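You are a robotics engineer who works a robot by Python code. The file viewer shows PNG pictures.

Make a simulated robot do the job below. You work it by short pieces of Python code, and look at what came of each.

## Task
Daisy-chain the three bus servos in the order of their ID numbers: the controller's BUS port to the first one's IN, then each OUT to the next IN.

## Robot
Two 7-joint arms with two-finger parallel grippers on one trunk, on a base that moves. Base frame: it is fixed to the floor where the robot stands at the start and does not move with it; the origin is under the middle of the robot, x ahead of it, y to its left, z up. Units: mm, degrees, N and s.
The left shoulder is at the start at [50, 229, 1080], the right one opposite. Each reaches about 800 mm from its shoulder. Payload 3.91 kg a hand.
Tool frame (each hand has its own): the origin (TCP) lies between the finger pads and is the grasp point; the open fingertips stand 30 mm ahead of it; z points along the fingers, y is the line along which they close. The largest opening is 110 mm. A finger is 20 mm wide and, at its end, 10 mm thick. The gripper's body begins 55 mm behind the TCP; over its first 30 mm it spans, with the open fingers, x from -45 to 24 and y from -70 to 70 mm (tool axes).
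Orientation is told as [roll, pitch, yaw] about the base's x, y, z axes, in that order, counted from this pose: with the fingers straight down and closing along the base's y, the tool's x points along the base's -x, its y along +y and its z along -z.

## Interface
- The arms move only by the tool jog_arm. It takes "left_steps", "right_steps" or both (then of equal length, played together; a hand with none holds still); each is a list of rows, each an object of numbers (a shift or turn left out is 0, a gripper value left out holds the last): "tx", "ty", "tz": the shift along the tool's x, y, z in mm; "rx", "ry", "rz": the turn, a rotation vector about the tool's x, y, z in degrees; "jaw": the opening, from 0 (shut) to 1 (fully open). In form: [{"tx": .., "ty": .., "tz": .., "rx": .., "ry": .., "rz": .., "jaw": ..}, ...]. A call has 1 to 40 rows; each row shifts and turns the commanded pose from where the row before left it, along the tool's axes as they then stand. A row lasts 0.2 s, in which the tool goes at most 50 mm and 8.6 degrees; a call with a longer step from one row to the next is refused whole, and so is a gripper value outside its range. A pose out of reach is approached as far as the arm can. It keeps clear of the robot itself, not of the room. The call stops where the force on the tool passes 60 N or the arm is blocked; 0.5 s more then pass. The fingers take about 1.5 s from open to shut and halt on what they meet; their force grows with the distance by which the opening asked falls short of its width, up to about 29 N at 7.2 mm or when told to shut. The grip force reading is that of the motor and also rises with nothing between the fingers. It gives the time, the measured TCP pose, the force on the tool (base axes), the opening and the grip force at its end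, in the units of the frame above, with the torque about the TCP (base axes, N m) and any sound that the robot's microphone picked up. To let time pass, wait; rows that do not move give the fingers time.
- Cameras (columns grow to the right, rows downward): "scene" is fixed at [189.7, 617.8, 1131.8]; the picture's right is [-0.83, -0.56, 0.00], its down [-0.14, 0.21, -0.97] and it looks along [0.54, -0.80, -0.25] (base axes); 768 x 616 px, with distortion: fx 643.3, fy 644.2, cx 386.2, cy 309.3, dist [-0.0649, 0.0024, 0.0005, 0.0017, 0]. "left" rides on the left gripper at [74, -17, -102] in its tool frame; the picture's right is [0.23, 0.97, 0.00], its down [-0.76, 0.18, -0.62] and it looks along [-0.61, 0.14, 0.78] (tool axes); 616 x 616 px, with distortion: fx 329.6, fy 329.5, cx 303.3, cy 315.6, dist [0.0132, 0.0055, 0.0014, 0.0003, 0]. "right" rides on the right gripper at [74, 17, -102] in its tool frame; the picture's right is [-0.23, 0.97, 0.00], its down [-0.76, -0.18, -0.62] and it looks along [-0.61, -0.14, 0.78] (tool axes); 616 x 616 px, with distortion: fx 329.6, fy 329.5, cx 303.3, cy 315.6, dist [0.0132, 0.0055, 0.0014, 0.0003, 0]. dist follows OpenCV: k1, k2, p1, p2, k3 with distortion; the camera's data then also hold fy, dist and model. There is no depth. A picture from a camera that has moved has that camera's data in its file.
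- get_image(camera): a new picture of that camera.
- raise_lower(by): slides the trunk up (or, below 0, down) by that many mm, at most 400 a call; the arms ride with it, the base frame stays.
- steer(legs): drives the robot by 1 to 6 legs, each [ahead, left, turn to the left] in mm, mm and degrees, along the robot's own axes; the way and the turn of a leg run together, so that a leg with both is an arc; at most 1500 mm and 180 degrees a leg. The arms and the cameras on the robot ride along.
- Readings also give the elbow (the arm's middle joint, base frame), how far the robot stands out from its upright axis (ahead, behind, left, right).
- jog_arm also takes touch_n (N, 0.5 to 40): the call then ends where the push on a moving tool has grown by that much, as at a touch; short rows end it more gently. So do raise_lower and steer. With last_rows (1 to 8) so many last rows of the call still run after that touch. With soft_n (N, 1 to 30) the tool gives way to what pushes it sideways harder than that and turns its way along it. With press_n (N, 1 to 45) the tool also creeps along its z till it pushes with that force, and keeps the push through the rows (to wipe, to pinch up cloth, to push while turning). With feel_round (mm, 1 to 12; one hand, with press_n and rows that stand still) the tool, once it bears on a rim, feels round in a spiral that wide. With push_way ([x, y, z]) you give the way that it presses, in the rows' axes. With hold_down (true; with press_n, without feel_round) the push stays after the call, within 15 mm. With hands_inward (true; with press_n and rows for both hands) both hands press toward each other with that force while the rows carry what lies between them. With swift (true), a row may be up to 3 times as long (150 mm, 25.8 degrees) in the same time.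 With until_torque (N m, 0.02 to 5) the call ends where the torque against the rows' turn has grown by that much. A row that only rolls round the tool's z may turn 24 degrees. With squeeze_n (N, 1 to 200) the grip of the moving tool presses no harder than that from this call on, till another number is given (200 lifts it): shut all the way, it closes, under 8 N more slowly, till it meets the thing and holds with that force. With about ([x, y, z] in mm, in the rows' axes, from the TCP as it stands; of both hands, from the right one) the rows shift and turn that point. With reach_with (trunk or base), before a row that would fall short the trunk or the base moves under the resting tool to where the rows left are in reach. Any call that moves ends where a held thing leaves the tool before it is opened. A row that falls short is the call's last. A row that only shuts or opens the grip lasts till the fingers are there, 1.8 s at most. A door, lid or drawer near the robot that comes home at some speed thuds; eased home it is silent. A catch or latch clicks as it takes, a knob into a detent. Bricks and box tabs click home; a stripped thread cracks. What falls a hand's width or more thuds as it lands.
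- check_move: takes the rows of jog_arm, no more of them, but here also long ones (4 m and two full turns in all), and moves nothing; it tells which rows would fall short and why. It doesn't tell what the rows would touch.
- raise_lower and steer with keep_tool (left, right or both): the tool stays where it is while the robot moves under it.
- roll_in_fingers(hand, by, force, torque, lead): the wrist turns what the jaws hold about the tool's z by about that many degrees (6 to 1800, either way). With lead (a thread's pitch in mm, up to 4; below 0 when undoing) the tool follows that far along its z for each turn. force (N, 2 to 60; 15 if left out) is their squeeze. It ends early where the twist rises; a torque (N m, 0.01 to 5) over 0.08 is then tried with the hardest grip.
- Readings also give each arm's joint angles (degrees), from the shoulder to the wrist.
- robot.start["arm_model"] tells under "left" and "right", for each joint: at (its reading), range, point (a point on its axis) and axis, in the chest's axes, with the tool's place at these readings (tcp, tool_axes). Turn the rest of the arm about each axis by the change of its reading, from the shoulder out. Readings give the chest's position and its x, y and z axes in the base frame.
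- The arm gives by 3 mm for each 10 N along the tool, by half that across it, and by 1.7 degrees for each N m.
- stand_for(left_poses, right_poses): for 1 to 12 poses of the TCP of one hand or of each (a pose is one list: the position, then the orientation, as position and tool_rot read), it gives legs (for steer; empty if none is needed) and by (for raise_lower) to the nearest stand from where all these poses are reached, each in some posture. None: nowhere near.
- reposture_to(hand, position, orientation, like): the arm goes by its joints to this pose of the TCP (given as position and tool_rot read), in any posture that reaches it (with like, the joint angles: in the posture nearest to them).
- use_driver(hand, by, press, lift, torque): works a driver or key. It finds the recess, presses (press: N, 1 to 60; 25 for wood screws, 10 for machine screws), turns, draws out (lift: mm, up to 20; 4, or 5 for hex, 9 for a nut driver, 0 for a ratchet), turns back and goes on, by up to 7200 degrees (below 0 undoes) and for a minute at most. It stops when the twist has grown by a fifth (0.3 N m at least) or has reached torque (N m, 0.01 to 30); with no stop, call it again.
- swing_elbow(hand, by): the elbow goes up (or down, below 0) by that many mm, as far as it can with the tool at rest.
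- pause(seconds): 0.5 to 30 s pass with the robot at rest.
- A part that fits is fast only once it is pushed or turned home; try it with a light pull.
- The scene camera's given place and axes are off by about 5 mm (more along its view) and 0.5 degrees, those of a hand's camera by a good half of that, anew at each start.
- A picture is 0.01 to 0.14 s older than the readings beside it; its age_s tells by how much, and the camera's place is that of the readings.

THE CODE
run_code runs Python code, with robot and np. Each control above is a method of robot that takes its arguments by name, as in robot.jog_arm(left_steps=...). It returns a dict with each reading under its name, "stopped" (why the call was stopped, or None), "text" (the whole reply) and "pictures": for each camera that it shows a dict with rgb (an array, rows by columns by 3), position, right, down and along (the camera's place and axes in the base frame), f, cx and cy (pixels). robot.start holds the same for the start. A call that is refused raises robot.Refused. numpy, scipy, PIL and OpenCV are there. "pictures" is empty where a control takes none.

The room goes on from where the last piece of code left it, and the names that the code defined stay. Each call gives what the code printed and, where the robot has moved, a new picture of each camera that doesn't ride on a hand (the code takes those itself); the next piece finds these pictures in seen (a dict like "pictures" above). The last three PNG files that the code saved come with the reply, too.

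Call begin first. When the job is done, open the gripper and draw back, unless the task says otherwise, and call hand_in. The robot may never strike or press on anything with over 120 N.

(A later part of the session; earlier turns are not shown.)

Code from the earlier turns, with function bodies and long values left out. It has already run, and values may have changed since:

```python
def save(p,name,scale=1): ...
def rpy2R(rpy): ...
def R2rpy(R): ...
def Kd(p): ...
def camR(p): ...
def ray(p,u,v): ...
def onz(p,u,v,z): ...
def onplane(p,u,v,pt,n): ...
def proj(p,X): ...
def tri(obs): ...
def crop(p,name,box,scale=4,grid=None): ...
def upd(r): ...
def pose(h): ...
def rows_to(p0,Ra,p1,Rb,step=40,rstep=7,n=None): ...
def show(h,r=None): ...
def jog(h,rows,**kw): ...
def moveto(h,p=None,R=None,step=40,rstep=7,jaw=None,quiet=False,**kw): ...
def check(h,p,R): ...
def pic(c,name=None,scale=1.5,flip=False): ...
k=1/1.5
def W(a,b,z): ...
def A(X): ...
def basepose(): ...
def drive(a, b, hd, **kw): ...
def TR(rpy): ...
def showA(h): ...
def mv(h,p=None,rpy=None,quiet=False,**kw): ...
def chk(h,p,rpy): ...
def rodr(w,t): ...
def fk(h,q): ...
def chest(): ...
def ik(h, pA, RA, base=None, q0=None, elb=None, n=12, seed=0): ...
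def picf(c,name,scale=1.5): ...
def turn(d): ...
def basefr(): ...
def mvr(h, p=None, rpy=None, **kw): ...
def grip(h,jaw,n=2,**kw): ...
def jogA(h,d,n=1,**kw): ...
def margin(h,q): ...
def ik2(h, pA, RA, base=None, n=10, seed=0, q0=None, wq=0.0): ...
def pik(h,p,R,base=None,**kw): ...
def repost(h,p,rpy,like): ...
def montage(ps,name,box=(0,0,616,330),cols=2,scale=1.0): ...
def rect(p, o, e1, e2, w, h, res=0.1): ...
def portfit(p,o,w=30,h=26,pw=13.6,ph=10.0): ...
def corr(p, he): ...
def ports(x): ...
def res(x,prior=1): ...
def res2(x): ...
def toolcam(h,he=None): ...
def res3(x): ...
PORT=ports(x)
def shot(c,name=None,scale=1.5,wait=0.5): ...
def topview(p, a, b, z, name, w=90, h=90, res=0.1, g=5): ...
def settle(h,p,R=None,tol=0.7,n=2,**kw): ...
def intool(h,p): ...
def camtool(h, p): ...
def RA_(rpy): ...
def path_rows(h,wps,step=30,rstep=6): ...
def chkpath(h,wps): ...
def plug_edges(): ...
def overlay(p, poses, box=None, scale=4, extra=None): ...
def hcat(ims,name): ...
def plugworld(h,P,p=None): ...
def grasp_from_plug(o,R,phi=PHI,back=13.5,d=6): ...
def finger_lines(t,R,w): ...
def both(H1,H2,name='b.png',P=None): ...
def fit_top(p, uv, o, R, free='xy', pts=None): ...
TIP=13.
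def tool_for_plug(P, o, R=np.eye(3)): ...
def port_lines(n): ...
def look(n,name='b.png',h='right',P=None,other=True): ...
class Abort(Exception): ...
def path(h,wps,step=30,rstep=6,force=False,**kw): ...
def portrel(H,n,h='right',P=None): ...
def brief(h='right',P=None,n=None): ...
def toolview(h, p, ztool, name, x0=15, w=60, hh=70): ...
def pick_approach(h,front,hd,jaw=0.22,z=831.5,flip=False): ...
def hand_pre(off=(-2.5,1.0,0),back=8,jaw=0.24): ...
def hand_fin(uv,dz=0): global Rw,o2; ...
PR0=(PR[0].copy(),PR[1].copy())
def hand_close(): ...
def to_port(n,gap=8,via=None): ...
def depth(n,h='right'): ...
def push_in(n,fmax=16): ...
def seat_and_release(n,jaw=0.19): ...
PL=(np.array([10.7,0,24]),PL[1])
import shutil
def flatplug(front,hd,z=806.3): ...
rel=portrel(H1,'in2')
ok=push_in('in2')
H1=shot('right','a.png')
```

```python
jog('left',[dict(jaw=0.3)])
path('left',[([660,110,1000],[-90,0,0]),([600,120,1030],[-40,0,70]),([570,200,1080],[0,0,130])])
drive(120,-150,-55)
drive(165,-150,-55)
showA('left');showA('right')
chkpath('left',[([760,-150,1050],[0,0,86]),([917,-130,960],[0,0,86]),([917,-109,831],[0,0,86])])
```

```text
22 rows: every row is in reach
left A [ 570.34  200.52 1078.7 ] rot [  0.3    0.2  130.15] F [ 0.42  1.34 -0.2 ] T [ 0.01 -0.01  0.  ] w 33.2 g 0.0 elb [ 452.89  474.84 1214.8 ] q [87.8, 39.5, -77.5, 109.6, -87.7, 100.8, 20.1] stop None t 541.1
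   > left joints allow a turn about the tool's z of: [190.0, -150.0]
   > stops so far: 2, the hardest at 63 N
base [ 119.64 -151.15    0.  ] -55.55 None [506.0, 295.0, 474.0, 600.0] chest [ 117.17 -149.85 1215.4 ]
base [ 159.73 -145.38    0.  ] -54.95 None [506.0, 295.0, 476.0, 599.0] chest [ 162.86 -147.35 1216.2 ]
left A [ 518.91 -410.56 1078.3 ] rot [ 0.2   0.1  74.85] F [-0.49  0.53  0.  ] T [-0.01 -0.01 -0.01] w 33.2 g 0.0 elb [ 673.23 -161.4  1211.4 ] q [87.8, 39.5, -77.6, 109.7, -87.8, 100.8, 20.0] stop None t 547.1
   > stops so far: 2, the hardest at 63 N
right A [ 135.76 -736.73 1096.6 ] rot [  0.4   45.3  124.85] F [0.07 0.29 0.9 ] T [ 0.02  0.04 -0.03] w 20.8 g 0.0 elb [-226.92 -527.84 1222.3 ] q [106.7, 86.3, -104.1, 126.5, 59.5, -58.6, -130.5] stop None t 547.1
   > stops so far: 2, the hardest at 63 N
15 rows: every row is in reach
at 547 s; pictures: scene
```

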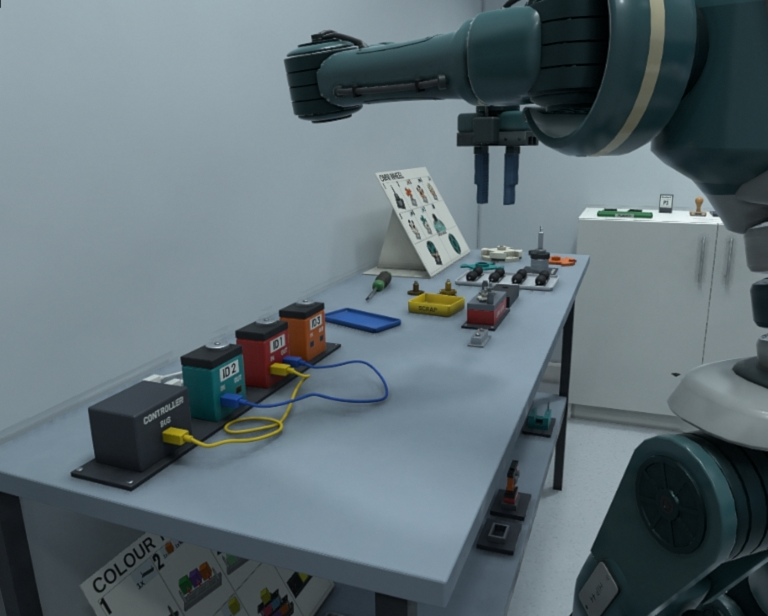

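```python
path('left',[([760,-170,1050],[0,0,86]),([880,-130,990],[0,0,86])],step=25)
path('left',[([915,-112,950],[0,0,86])],step=12,touch_n=4)
Y1=shot('left','a.png');topview(Y1,925,-135,814,'b.png',w=90,h=90)
```

```text
11 rows: every row is in reach
left A [ 879.85 -130.33  990.6 ] rot [ 0.1  -0.3  85.85] F [-0.48 -0.3  -0.4 ] T [-0.   -0.01 -0.03] w 33.2 g 0.1 elb [ 658.66   75.14 1200.3 ] q [71.0, 83.1, -75.0, 75.2, -91.4, 85.9, -47.3] stop None t 551.6
   > left joints allow a turn about the tool's z of: [120.0, -220.0]
   > stops so far: 2, the hardest at 63 N
2 rows: every row is in reach
left A [ 914.85 -112.58  948.8 ] rot [-0.3   0.2  85.85] F [ 0.19 -0.05  0.2 ] T [ 0.01 -0.    0.  ] w 33.2 g 0.1 elb [ 668.51   53.3  1192.  ] q [68.2, 78.6, -77.8, 61.9, -89.3, 79.7, -56.5] stop None t 554.3
   > left joints allow a turn about the tool's z of: [110.0, -220.0]
   > stops so far: 2, the hardest at 63 N
at 555 s; pictures: scene, a.png, b.png
```

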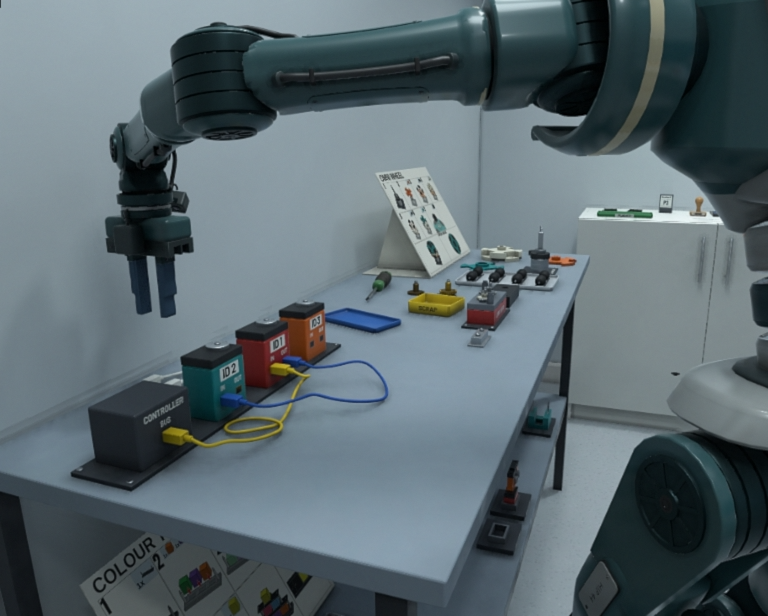

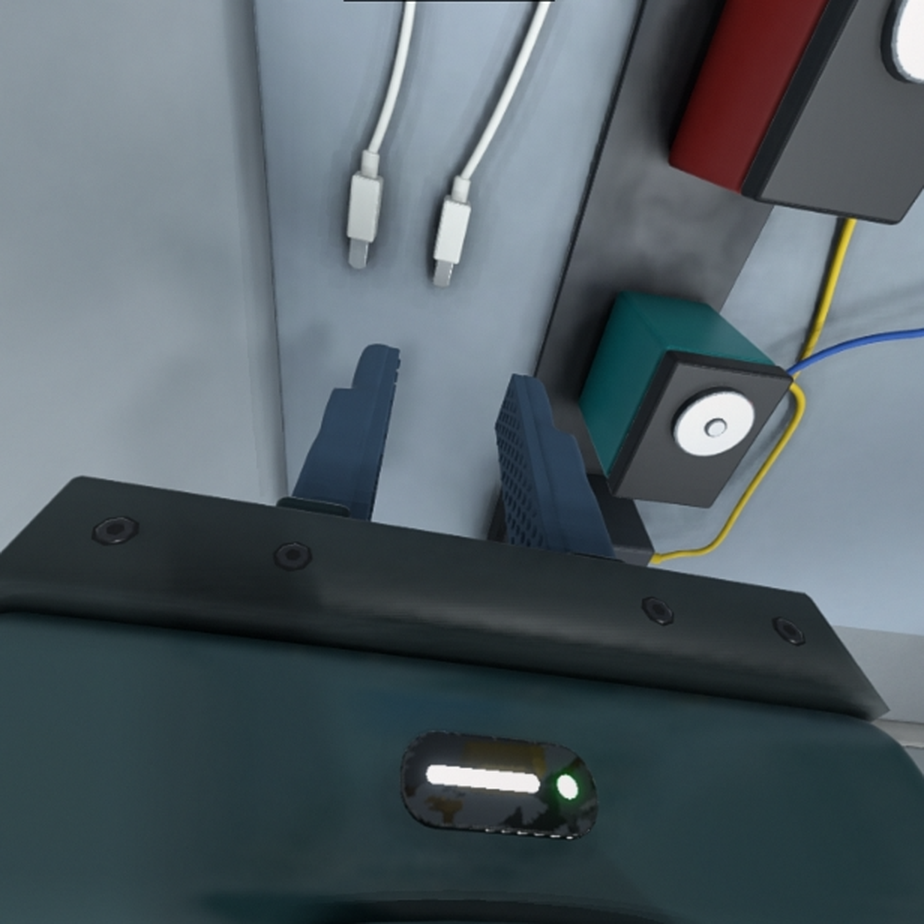

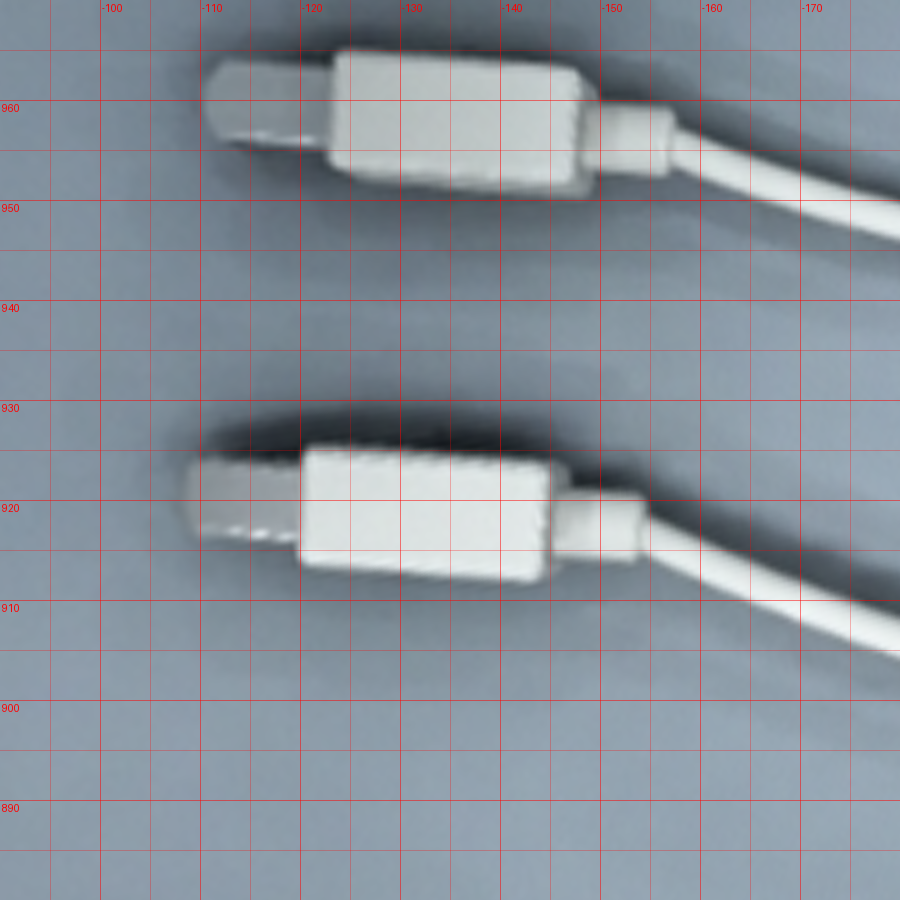

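```python
print(A(onz(Y1,268*k,200*k,800)),A(onz(Y1,247*k,200*k,800)),A(onz(Y1,612*k,490*k,885)),A(onz(Y1,667*k,352*k,885)))
path('left',[([920.2,-109.2,855],[0,0,86.4])],step=8,touch_n=3)
Y2=pick_approach('left',[919.5,-120.2],86.4)
```

```text
[1002.76 -129.38  800.  ] [1012.18 -127.82  800.  ] [832.61 -53.96 885.  ] [ 836.15 -120.53  885.  ]
2 rows: every row is in reach
left A [ 919.22 -111.04  855.  ] rot [ 0.1   0.4  86.85] F [ 0.68  0.25 -0.1 ] T [-0.01 -0.02  0.01] w 33.2 g 0.1 elb [ 673.33   20.52 1160.  ] q [58.1, 70.4, -80.7, 49.1, -83.6, 67.4, -61.7] stop None t 559.0
   > left joints allow a turn about the tool's z of: [110.0, -230.0]
   > stops so far: 2, the hardest at 63 N
1 rows: every row is in reach
left A [ 921.74 -109.07  853.  ] rot [ 0.3  -0.2  86.35] F [-1.07  0.25 -0.1 ] T [-0.01  0.02 -0.04] w 33.2 g 0.1 elb [ 675.55   17.32 1154.4 ] q [58.1, 69.7, -80.8, 47.8, -83.7, 67.7, -62.8] stop None t 559.5
   > left joints allow a turn about the tool's z of: [110.0, -230.0]
   > stops so far: 2, the hardest at 63 N
1 rows: every row is in reach
left A [ 919.87 -106.98  831.9 ] rot [-0.2  -0.3  86.35] F [-0.89  1.03  0.7 ] T [ 0.01 -0.02 -0.02] w 24.1 g 0.0 elb [ 671.88    9.15 1147.6 ] q [55.7, 67.6, -80.9, 45.3, -83.0, 64.9, -63.7] stop None t 561.8
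   > left joints allow a turn about the tool's z of: [110.0, -230.0]
   > stops so far: 2, the hardest at 63 N
at 562 s; pictures: scene, b.png
```

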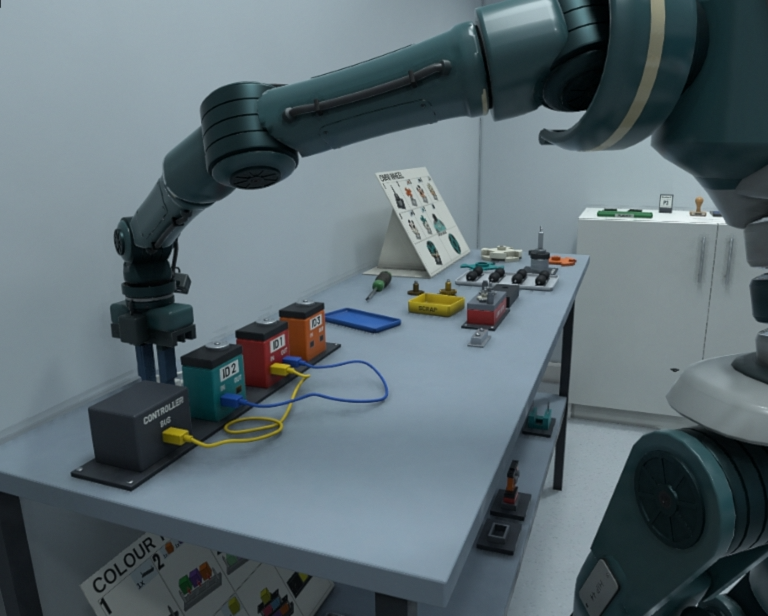

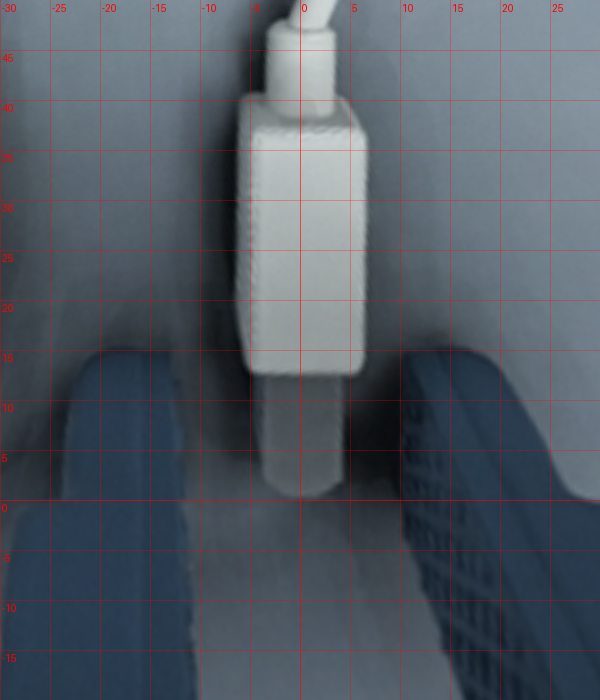

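```python
jog('left',[dict(tx=0.8,ty=0.4,tz=0.8)])
grip('left',0.0,n=3)
jogA('left',[0,0,25],3)
Y4=shot('left');toolview('left',Y4,17.5,'a.png')
path('left',[([912,-130,1000],[0,0,86])],step=15)
r=upd(robot.raise_lower(by=60));showA('left')
chkpath('left',[([915,-150,1150],[-25,0,86]),([920,-150,1300],[-50,0,86]),([920,-120,1480],[-65,0,86])])
```

```text
left A [ 919.75 -108.8   830.5 ] rot [-0.4   0.   86.35] F [ 0.75  0.13 -1.2 ] T [-0.02 -0.04  0.02] w 6.8 g 28.8 elb [ 671.85    9.46 1145.4 ] q [55.3, 67.8, -80.8, 45.8, -82.7, 64.3, -63.6] stop None t 564.1
   > left joints allow a turn about the tool's z of: [110.0, -230.0]
   > stops so far: 2, the hardest at 63 N
4 rows: every row is in reach
left A [ 913.39 -130.11 1001.  ] rot [ 0.2  -0.2  86.25] F [-0.45 -0.61 -0.2 ] T [ 0.02 -0.   -0.02] w 6.8 g 29.0 elb [ 669.32   43.65 1200.4 ] q [73.1, 77.7, -73.8, 63.4, -93.1, 88.3, -53.6] stop None t 568.1
   > left joints allow a turn about the tool's z of: [110.0, -220.0]
   > stops so far: 2, the hardest at 63 N
left A [ 913.62 -130.47 1059.1 ] rot [ 0.3  -0.2  86.25] F [-0.12 -0.07 -0.5 ] T [ 0.01 -0.03 -0.02] w 6.8 g 29.1 elb [ 673.85   45.87 1261.4 ] q [74.3, 77.7, -75.2, 63.2, -92.7, 88.2, -53.7] stop None t 569.4
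   > stops so far: 2, the hardest at 63 N
12 rows: every row is in reach
at 569 s; pictures: scene, a.png
```

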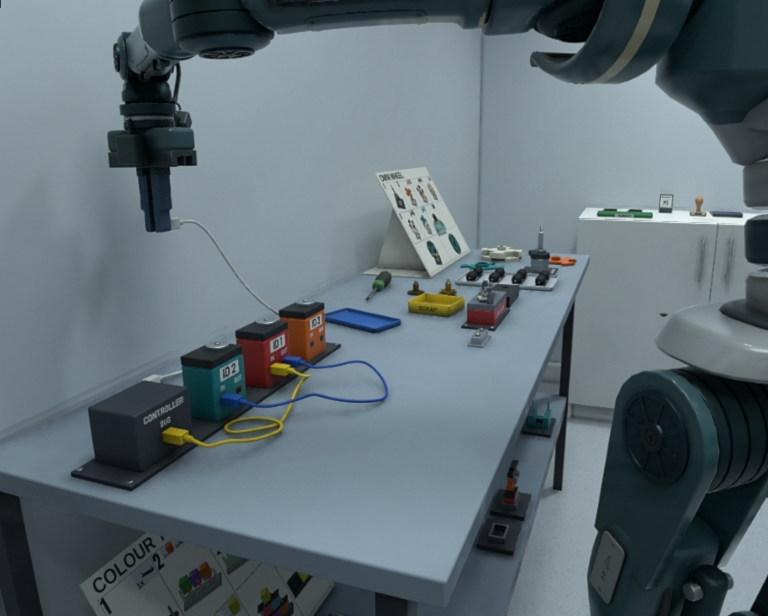

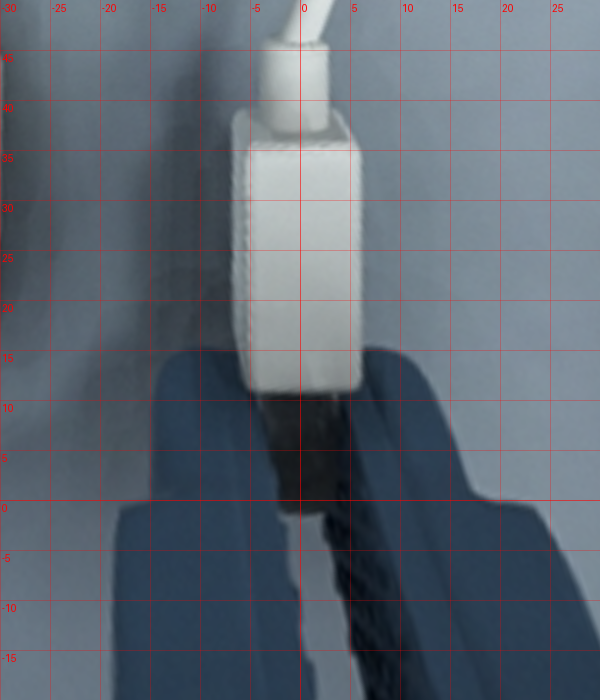

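```python
PL=(np.array([10.8,0,24]),PL[1])
path('left',[([915,-150,1150],[-25,0,86]),([920,-130,1300],[-50,0,86])],step=12,rstep=4)
Sx=robot.get_image(camera='scene')['pictures']['scene'];save(Sx,'a.png')
path('left',[([920,-110,1490],[-65,0,86])],step=10,rstep=4)
upd(robot.pause(seconds=2))
```

```text
8 rows: every row is in reach
left A [ 918.88 -129.04 1302.3 ] rot [-49.9    0.2   85.75] F [ 0.11  0.49 -0.5 ] T [ 0.01 -0.01  0.  ] w 6.8 g 28.5 elb [ 636.89  114.88 1289.6 ] q [85.4, 91.7, -58.6, 99.4, -126.4, 86.4, -39.2] stop None t 573.9
   > left joints allow a turn about the tool's z of: [130.0, -210.0]
   > stops so far: 2, the hardest at 63 N
4 rows: every row is in reach
left A [ 919.83 -109.34 1489.7 ] rot [-64.8   -0.2   86.15] F [ 0.86 -1.13 -0.6 ] T [0.02 0.01 0.  ] w 6.8 g 29.1 elb [ 668.36   46.96 1319.8 ] q [102.9, 76.3, -45.9, 87.7, -144.0, 98.3, -60.1] stop None t 578.6
   > left joints allow a turn about the tool's z of: [110.0, -240.0]
   > stops so far: 2, the hardest at 63 N
at 581 s; pictures: scene, a.png
```

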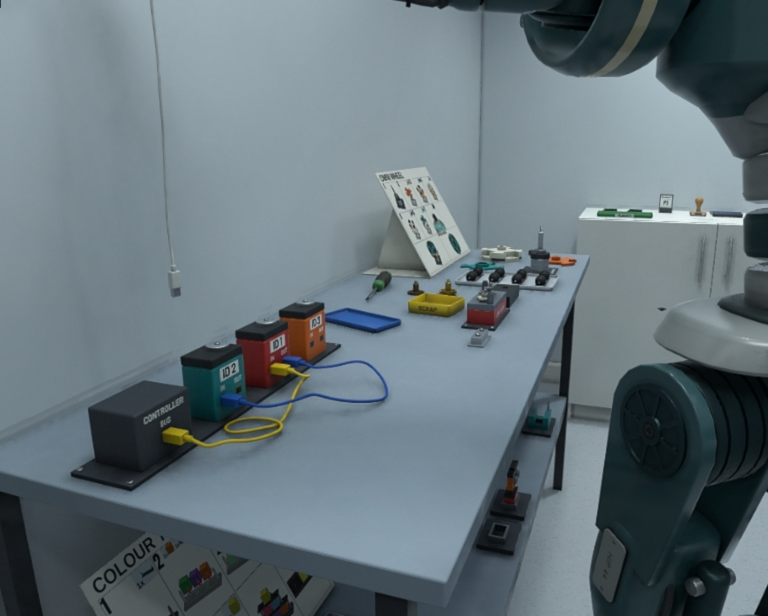

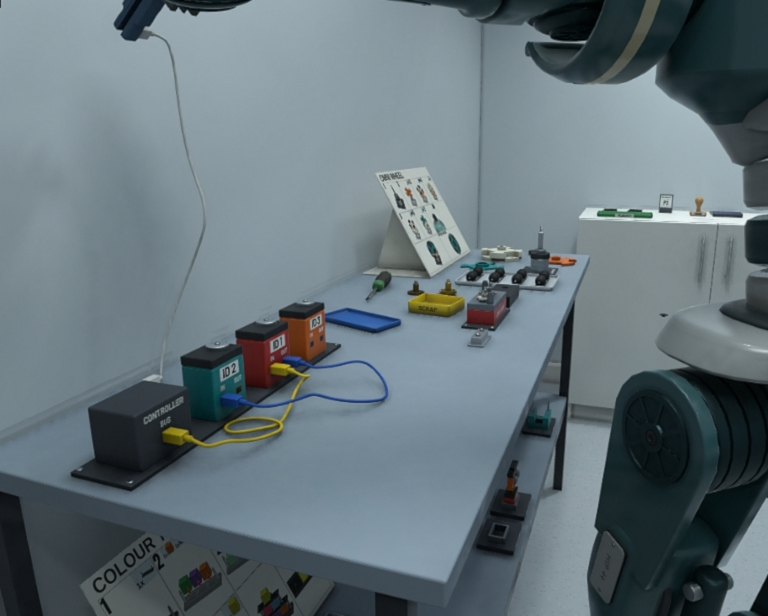

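```python
path('left',[([780,-170,1490],[-60,0,60]),([630,-320,1480],[-55,0,15])],step=15,rstep=3)
drive(150,-120,0)
showA('left');showA('right')
```

```text
10 rows: every row is in reach
left A [ 628.47 -319.65 1475.9 ] rot [-55.3   -0.1   14.95] F [-1.12  0.06  0.  ] T [ 0.   -0.03 -0.01] w 6.8 g 29.0 elb [ 685.99  -36.09 1332.  ] q [101.6, 60.0, -35.3, 110.0, -90.7, 101.2, -60.5] stop None t 591.3
   > left joints allow a turn about the tool's z of: [110.0, -230.0]
   > stops so far: 2, the hardest at 63 N
base [ 155.22 -120.48    0.  ] -0.05000000000000071 None [495.0, 295.0, 565.0, 600.0] chest [ 152.58 -122.53 1283.5 ]
left A [ 560.65  158.93 1476.  ] rot [-55.2   -0.1   69.95] F [ 0.01 -0.41  0.1 ] T [ 0.03  0.   -0.01] w 6.8 g 29.2 elb [ 361.02  368.26 1336.  ] q [101.5, 60.0, -35.3, 110.0, -90.7, 101.2, -60.5] stop None t 594.7
   > stops so far: 2, the hardest at 63 N
right A [ 617.55 -484.23 1160.6 ] rot [  0.2   45.2  179.65] F [-0.38 -0.32 -0.2 ] T [-0.01  0.02  0.02] w 20.8 g 0.2 elb [ 240.89 -659.36 1289.7 ] q [104.9, 86.4, -103.3, 126.5, 58.6, -58.0, -130.0] stop None t 594.7
   > stops so far: 2, the hardest at 63 N
at 595 s; pictures: scene
```

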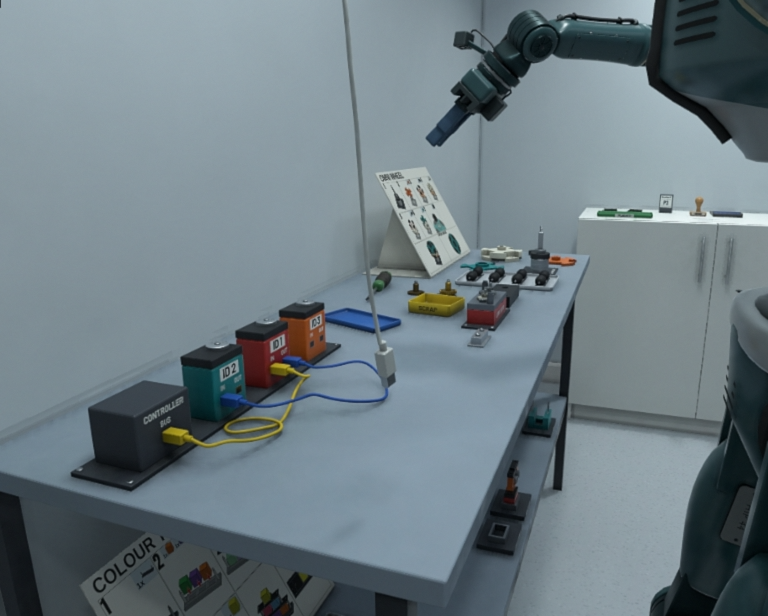

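```python
drive(150,-220,0)
path('right',[([560,-640,1100],[0,35,215])])
path('left',[([650,-330,1460],[-55,0,45])],step=15,rstep=3)
upd(robot.pause(seconds=2))
Sx=robot.get_image(camera='scene')['pictures']['scene'];H1=shot('right','a.png')
```

```text
base [ 150.51 -219.44    0.  ] -0.05000000000000071 None [495.0, 295.0, 565.0, 600.0] chest [ 147.08 -221.81 1283.3 ]
5 rows: right hand would fall short: row 3, 4, 5 (row 3: joint 7 at its end (1 is at the shoulder); short by 4.0 mm and 1.0 degrees; another posture of the arm reaches the last pose; with reach_with the robot looks for a place from which the rows are in reach)
Traceback (most recent call last):
  File "code107", line 3, in <module>
    path('right',[([560,-640,1100],[0,35,215])])
    ~~~~^^^^^^^^^^^^^^^^^^^^^^^^^^^^^^^^^^^^^^^^
  File "code59", line 4, in path
    if not chkpath(h,wps) and not force: raise Abort('not in reach')
                                         ^^^^^^^^^^^^^^^^^^^^^^^^^^^
Abort: not in reach
at 601 s; pictures: scene
```

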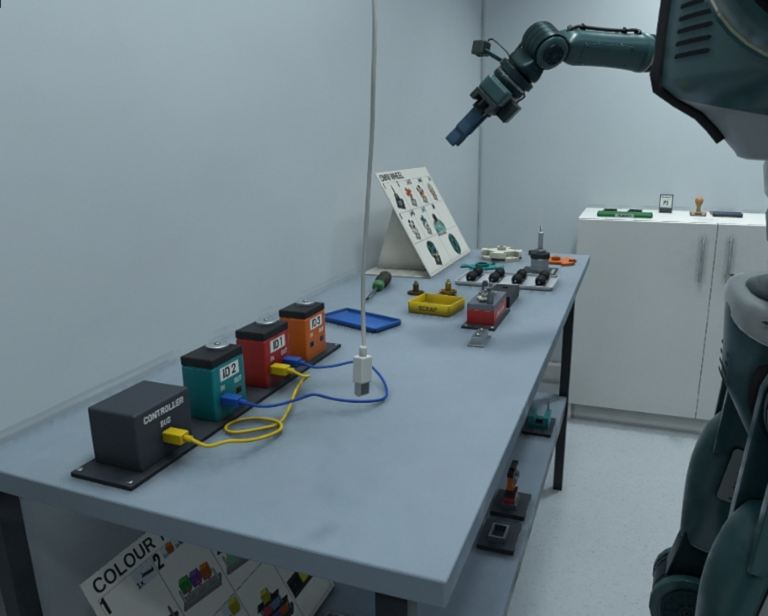

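```python
showA('right')
path('left',[([660,-325,1460],[-55,0,45])],step=15,rstep=3)
upd(robot.pause(seconds=3))
Sx=robot.get_image(camera='scene')['pictures']['scene'];H1=shot('right','a.png')
```

```text
right A [ 613.01 -582.51 1159.2 ] rot [  0.1   45.2  179.55] F [-0.05 -0.19  0.  ] T [-0.02  0.    0.  ] w 20.8 g 0.0 elb [ 235.46 -757.43 1286.2 ] q [104.9, 86.4, -103.3, 126.5, 58.6, -58.0, -130.0] stop None t 600.5
   > stops so far: 2, the hardest at 63 N
9 rows: every row is in reach
left A [ 659.26 -324.13 1462.7 ] rot [-55.     0.    45.15] F [ 0.97 -0.23 -0.5 ] T [0.01 0.02 0.  ] w 6.8 g 28.7 elb [ 489.31   17.82 1388.7 ] q [107.3, 4.6, -56.3, 75.9, -107.8, 79.5, -61.9] stop None t 611.4
   > left joints allow a turn about the tool's z of: [110.0, -250.0]
   > stops so far: 2, the hardest at 63 N
at 616 s; pictures: scene, a.png
```

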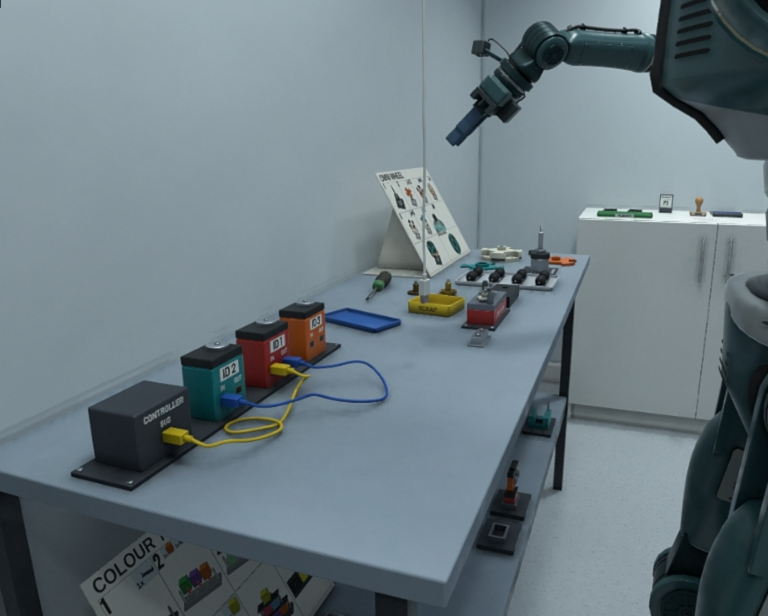

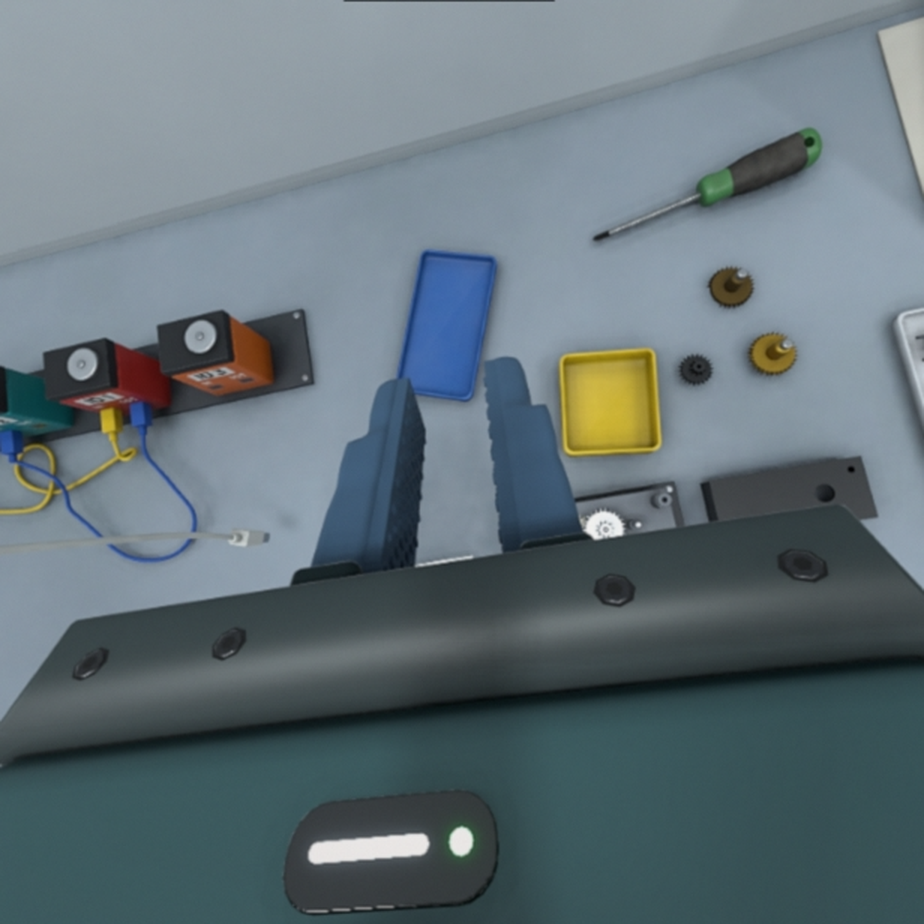

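```python
crop(Sx,'a.png',(400,265,450,315),12,10)
X,e=tri([(Sx,424.5,302),(H1,269*k,538*k)]);print(A(X),e)
print([A(onz(H1,u*k,v*k,803)) for u,v in [(194,520),(150,559),(185,550)]])
```

```text
[ 616.18 -379.77  888.77] [0.31, 0.31]
[array([ 653.94, -250.87,  803.  ]), array([ 621.65, -195.9 ,  803.  ]), array([ 624.34, -237.11,  803.  ])]
at 616 s; pictures: a.png
```

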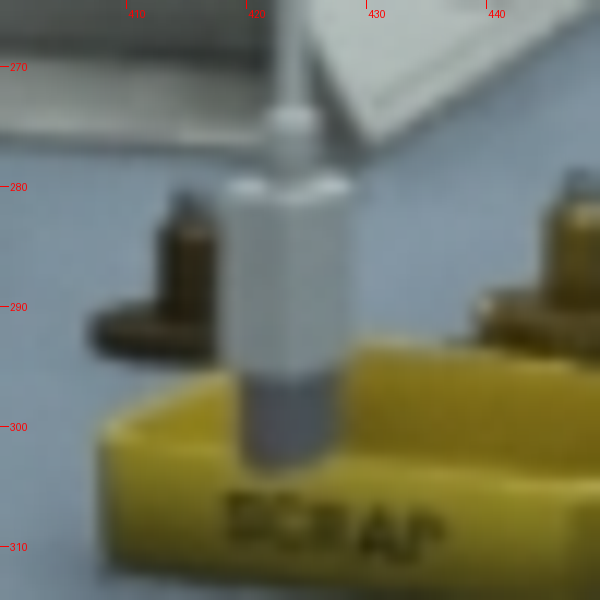

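```python
path('left',[([700,-310,1440],None)],step=6)
r=upd(robot.raise_lower(by=-62))
upd(robot.pause(seconds=1.5));showA('left')
z0=A(pose('left')[0])[2]
path('left',[([690,-310,z0-9],None),([640,-310,z0-16],None),([600,-310,z0-45],None),([570,-305,z0-95],None)],step=5)
H1=shot('right','a.png')
```

```text
2 rows: every row is in reach
left A [ 701.15 -312.01 1440.6 ] rot [-55.     0.    45.15] F [-0.61  0.04 -0.9 ] T [ 0.04  0.01 -0.01] w 6.8 g 29.2 elb [ 498.09   21.51 1371.1 ] q [104.0, 5.8, -57.4, 71.8, -108.1, 75.5, -67.9] stop None t 618.6
   > left joints allow a turn about the tool's z of: [100.0, -260.0]
   > stops so far: 2, the hardest at 63 N
left A [ 701.36 -311.13 1377.3 ] rot [-55.     0.    45.15] F [ 0.32 -0.38  0.1 ] T [-0.01 -0.04 -0.02] w 6.8 g 29.4 elb [ 498.67   18.29 1305.1 ] q [103.8, 5.4, -56.6, 71.7, -108.7, 76.1, -68.1] stop None t 621.8
   > stops so far: 2, the hardest at 63 N
7 rows: every row is in reach
left A [ 567.02 -303.13 1283.4 ] rot [-55.     0.    45.15] F [ 0.35 -0.7   0.  ] T [0.01 0.01 0.  ] w 6.8 g 28.8 elb [ 498.28   73.35 1260.2 ] q [95.4, 15.2, -61.2, 112.7, -116.7, 81.6, -39.1] stop None t 630.1
   > left joints allow a turn about the tool's z of: [140.0, -240.0]
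   > stops so far: 2, the hardest at 63 N
at 631 s; pictures: scene, a.png
```

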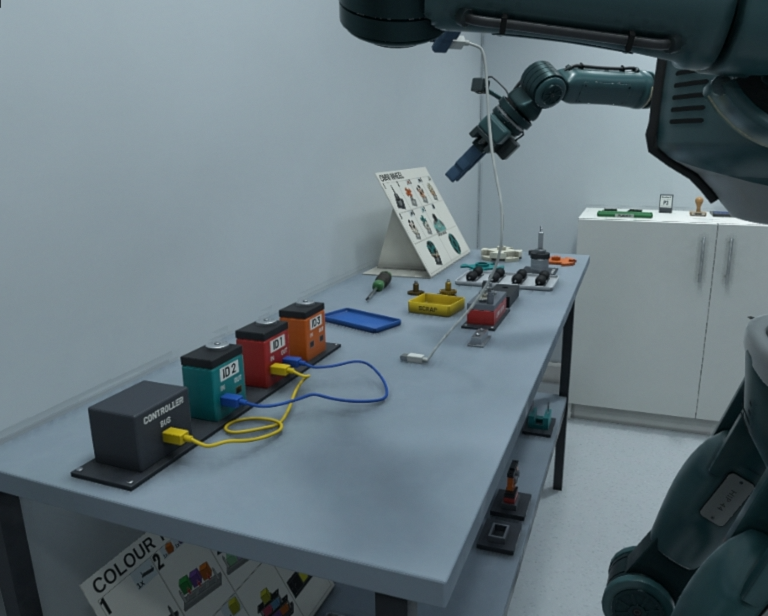

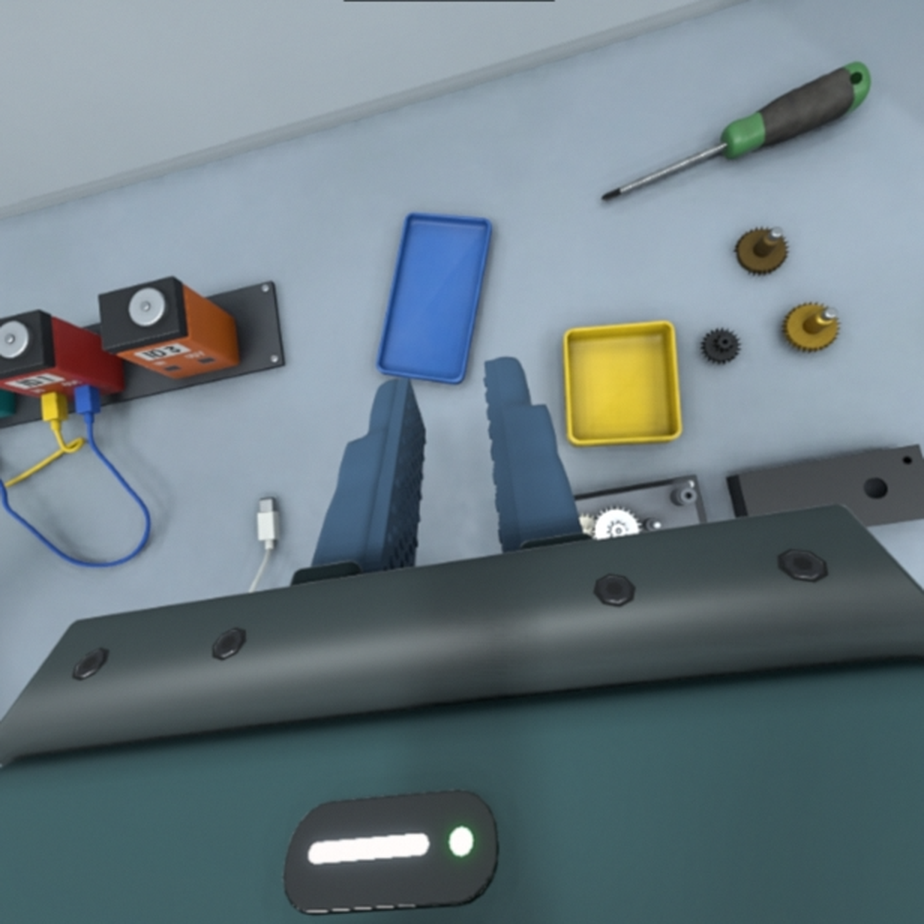

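```python
path('left',[([570,-240,1160],[-50,0,50])],step=8)
r=upd(robot.steer(legs=[[5,170,0]],keep_tool='left'));showA('left');print(A(basepose()[0]));showA('right')
path('left',[([600,-160,1040],[-42,0,65])],step=10,rstep=4)
chkpath('left',[([680,-140,950],[-90,0,0])])
```

```text
3 rows: every row is in reach
left A [ 571.33 -242.5  1158.9 ] rot [-50.2   -0.2   49.45] F [ 0.15 -0.24 -0.4 ] T [ 0.02  0.01 -0.03] w 6.8 g 29.0 elb [ 477.99  135.96 1183.5 ] q [81.5, 28.2, -68.4, 126.3, -126.7, 78.9, -35.9] stop None t 634.7
   > left joints allow a turn about the tool's z of: [230.0, -250.0]
   > stops so far: 2, the hardest at 63 N
left A [ 572.26 -241.59 1158.9 ] rot [-50.2   -0.2   49.45] F [ 0.27 -0.58 -0.5 ] T [-0.01 -0.03  0.02] w 6.8 g 29.6 elb [ 513.36  138.73 1203.9 ] q [86.4, -3.4, -75.7, 101.0, -135.1, 80.4, -28.9] stop None t 638.8
   > stops so far: 2, the hardest at 63 N
[158.44 -49.22   0.  ]
right A [ 618.63 -412.47 1098.8 ] rot [  0.1   45.2  179.65] F [-1.33 -0.41 -0.6 ] T [-0.01  0.01 -0.02] w 20.8 g 0.1 elb [ 238.16 -588.04 1223.1 ] q [107.6, 86.4, -105.4, 126.5, 59.2, -58.3, -130.3] stop None t 638.8
   > stops so far: 2, the hardest at 63 N
4 rows: every row is in reach
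left A [ 598.58 -160.36 1040.5 ] rot [-41.8    0.    64.95] F [ 0.22  0.05 -0.1 ] T [ 0.01 -0.02  0.  ] w 6.8 g 28.9 elb [ 506.59  190.25 1150.5 ] q [76.7, 6.4, -84.7, 105.6, -141.7, 84.1, -17.6] stop None t 642.2
   > left joints allow a turn about the tool's z of: [200.0, -210.0]
   > stops so far: 2, the hardest at 63 N
10 rows: every row is in reach
at 642 s; pictures: scene
```

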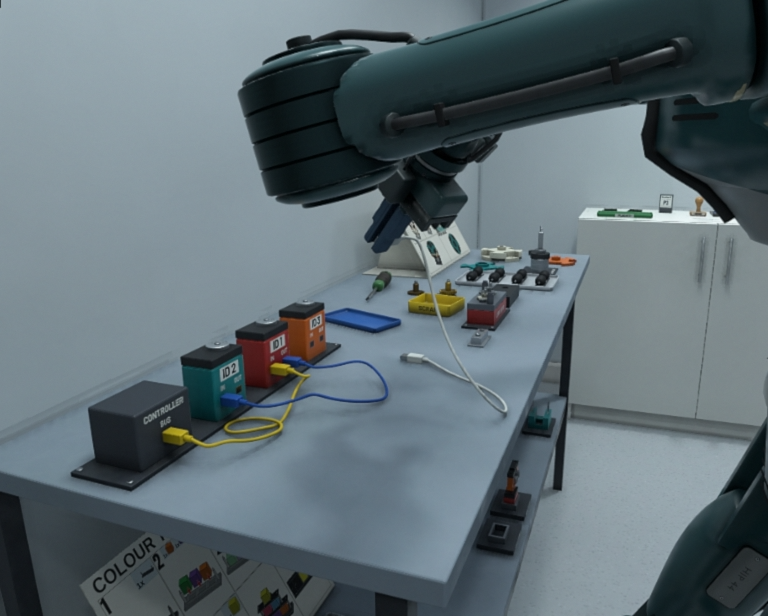

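```python
r=upd(robot.swing_elbow(hand='left',by=60));showA('left')
path('left',[([610,-140,985],[-40,0,70]),([680,-150,950],[-90,0,0])],step=15,rstep=5)
path('right',[([630,-330,1020],[0,50,180])])
H1,H2=hand_pre()
```

```text
left A [ 598.56 -160.87 1040.7 ] rot [-41.8   -0.1   64.95] F [ 0.34 -0.29  0.3 ] T [ 0.07 -0.03  0.  ] w 6.8 g 29.0 elb [ 512.88  191.65 1201.6 ] q [87.3, 6.4, -94.1, 105.5, -135.1, 77.0, -9.5] stop None t 643.3
   > stops so far: 2, the hardest at 63 N
13 rows: every row is in reach
left A [ 680.2  -149.69  948.4 ] rot [-90.1    0.     0.25] F [-0.61  0.45  0.5 ] T [-0.02 -0.01  0.02] w 6.8 g 29.2 elb [ 489.93  209.79 1110.4 ] q [71.5, 9.4, -115.3, 52.6, -147.5, -52.2, -44.1] stop None t 648.2
   > left joints allow a turn about the tool's z of: [130.0, -220.0]
   > stops so far: 2, the hardest at 63 N
3 rows: every row is in reach
right A [ 630.08 -332.88 1018.3 ] rot [  0.3   50.1  179.95] F [-0.13  0.34  0.3 ] T [0.01 0.03 0.01] w 20.8 g 0.1 elb [ 315.7  -568.08 1218.  ] q [93.1, 71.5, -110.9, 129.4, 27.8, -57.4, -98.9] stop None t 649.6
   > right joints allow a turn about the tool's z of: [360.0, -90.0]
   > stops so far: 2, the hardest at 63 N
5 rows: every row is in reach
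right A [ 599.84 -171.14  994.3 ] rot [   0.3    50.   -179.55] F [ 0.03 -0.31  0.7 ] T [ 0.01  0.04 -0.01] w 27.0 g 0.0 elb [ 449.8  -463.23 1193.2 ] q [84.3, 39.2, -108.3, 129.6, 21.9, -83.6, -77.7] stop None t 652.3
   > right joints allow a turn about the tool's z of: [310.0, -130.0]
   > stops so far: 2, the hardest at 63 N
1 rows: every row is in reach
right A [ 631.05 -172.53  968.5 ] rot [   0.3    50.   -179.35] F [-0.32  0.38  1.2 ] T [0.02 0.03 0.  ] w 27.0 g 0.1 elb [ 452.4  -456.13 1179.9 ] q [82.1, 37.9, -109.2, 121.8, 19.8, -77.5, -78.9] stop None t 654.3
   > right joints allow a turn about the tool's z of: [310.0, -130.0]
   > stops so far: 2, the hardest at 63 N
at 655 s; pictures: scene, b.png
```

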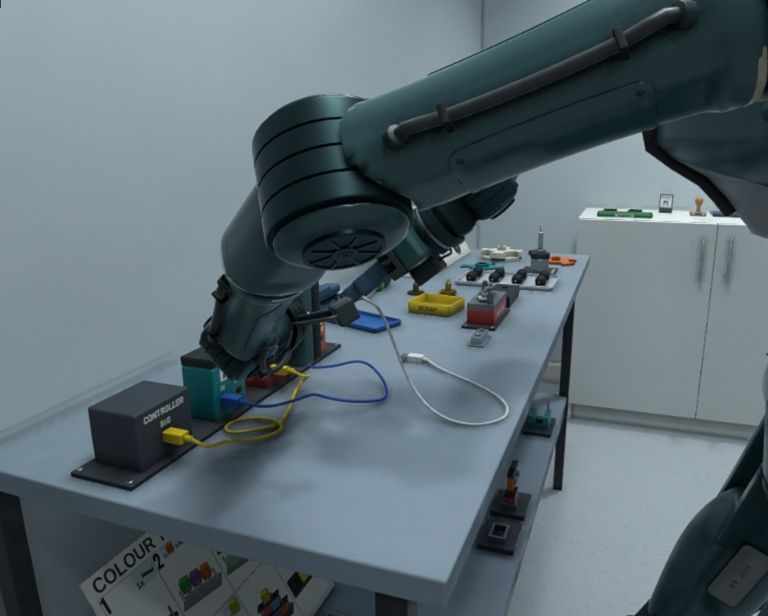

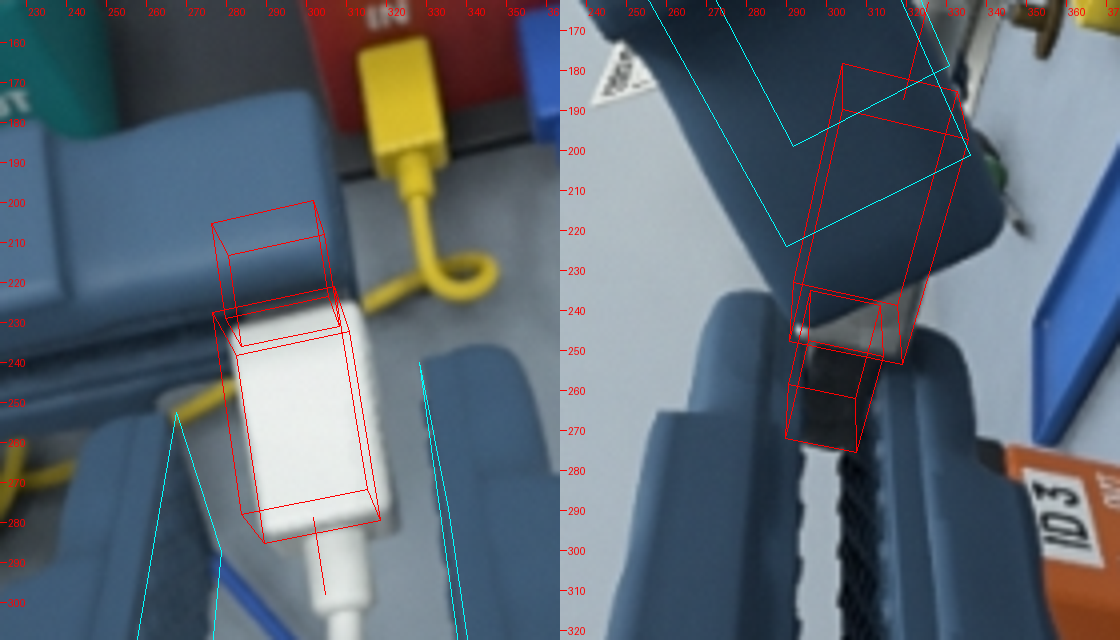

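```python
PR=(PR0[0].copy(),PR0[1])
uv=[(281,231),(313.3,224),(321,275.5),(288.3,282)]
o,Rw=plugworld('left',PL,H2);t,Rr=camtool('right',H1)
oo=fit_top(H1,uv,o,Rw);step=A(grasp_from_plug(oo,Rw)[0]-t);print(step)
H1,H2=hand_fin(uv,dz=float(-3.5-step[2]))
```

```text
shift [-2.06 -2.02  0.  ] res [ 0.67 -0.09 -1.03  0.31 -0.3   0.09  0.69 -0.28]
[ 5.98 -0.65 -4.45]
shift [-2.44 -2.13  0.  ] res [ 0.53 -0.25 -0.96  0.1  -0.16  0.24  0.6  -0.08]
shift [-2.81 -2.24  0.91] res [ 0.4  -0.41 -0.89 -0.11 -0.02  0.39  0.51  0.11]
[0.92 0.77 6.53] [0.12 0.1  0.05]
right A [ 636.72 -173.35  964.3 ] rot [   0.3    50.   -179.35] F [ 0.06  0.7  -0.3 ] T [-0.02 -0.01 -0.03] w 27.0 g 0.1 elb [ 456.26 -456.32 1182.8 ] q [81.8, 37.8, -109.3, 120.5, 19.6, -76.4, -79.1] stop None t 655.6
   > right joints allow a turn about the tool's z of: [310.0, -130.0]
   > stops so far: 2, the hardest at 63 N
at 656 s; pictures: scene, b.png
```

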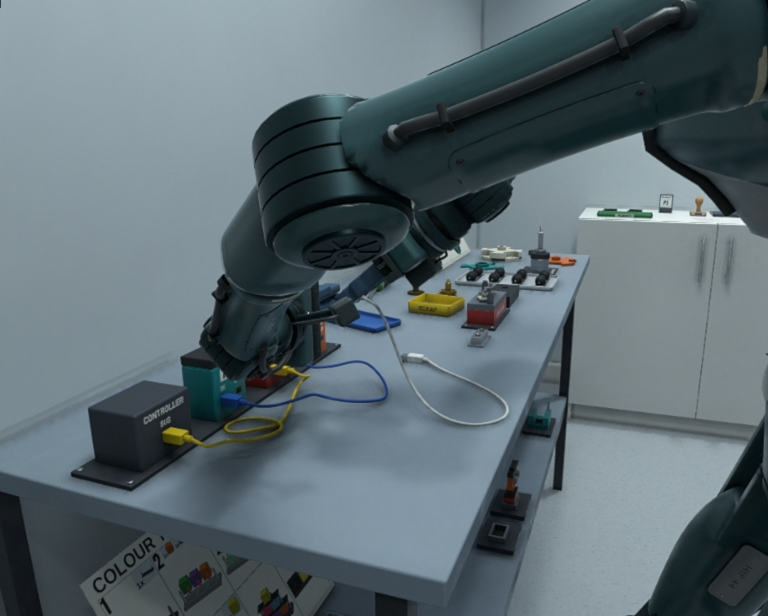

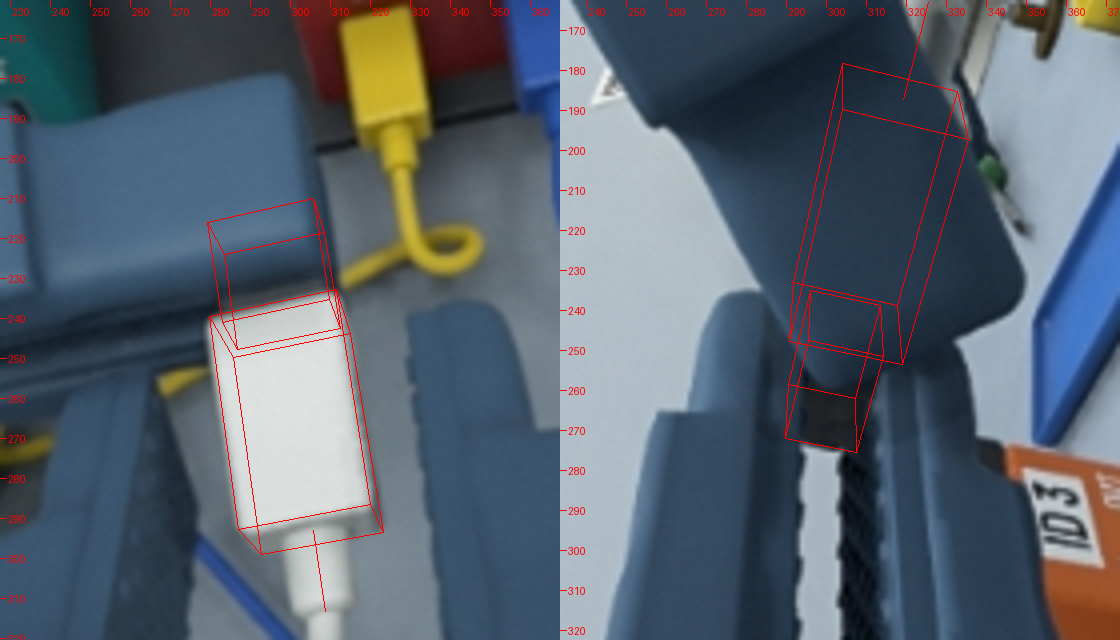

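```python
PR=(PR0[0]+PR0[1]@np.array([-0.2,0,0]),PR0[1])
H1,H2=hand_close();shutil.copy('b.png','a.png')
path('left',[([675,70,950],[-90,0,0])])
assert A(pose('left')[0])[1]>60
g,G=tool_for_plug(PR,PORT['out2']-[TIP+6,0,0])
path('right',[([670,-120,920],G),(g+[-8,0,35],G)],step=15,touch_n=5)
H1=shot('right','c.png')
```

```text
right A [ 636.55 -173.62  964.  ] rot [   0.1    50.5  -179.45] F [-0.7  -0.35 -0.2 ] T [-0.02 -0.05  0.06] w 13.8 g 28.9 elb [ 456.32 -457.36 1181.9 ] q [81.6, 38.0, -109.4, 120.7, 18.7, -76.3, -78.8] stop None t 657.2
   > right joints allow a turn about the tool's z of: [310.0, -130.0]
   > stops so far: 2, the hardest at 63 N
left A [ 680.66 -149.49  948.4 ] rot [-90.1    0.     0.15] F [ 0.13 -0.75  0.1 ] T [-0.02  0.    0.  ] w 27.6 g 0.1 elb [ 492.78  208.4  1113.5 ] q [71.0, 8.8, -115.5, 51.3, -147.7, -53.1, -44.0] stop None t 658.4
   > left joints allow a turn about the tool's z of: [130.0, -220.0]
   > stops so far: 2, the hardest at 63 N
4 rows: every row is in reach
left A [676.11  70.72 948.5 ] rot [-90.5    0.    -0.05] F [-0.27  0.58  0.  ] T [ 0.02 -0.01 -0.02] w 110.0 g 0.1 elb [ 459.94  332.02 1145.4 ] q [75.1, 33.2, -123.8, 57.6, -150.6, -73.2, -44.5] stop None t 662.1
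   > left joints allow a turn about the tool's z of: [130.0, -220.0]
   > stops so far: 2, the hardest at 63 N
4 rows: every row is in reach
right A [ 723.96 -104.31  880.8 ] rot [ -0.4   49.9  179.85] F [-0.93 -0.91 -0.3 ] T [-0.02 -0.03  0.  ] w 13.7 g 28.5 elb [ 484.55 -363.23 1129.3 ] q [73.0, 18.6, -108.2, 87.0, 18.4, -63.2, -80.5] stop None t 668.4
   > right joints allow a turn about the tool's z of: [250.0, -120.0]
   > stops so far: 2, the hardest at 63 N
at 669 s; pictures: scene, b.png, a.png, c.png
```

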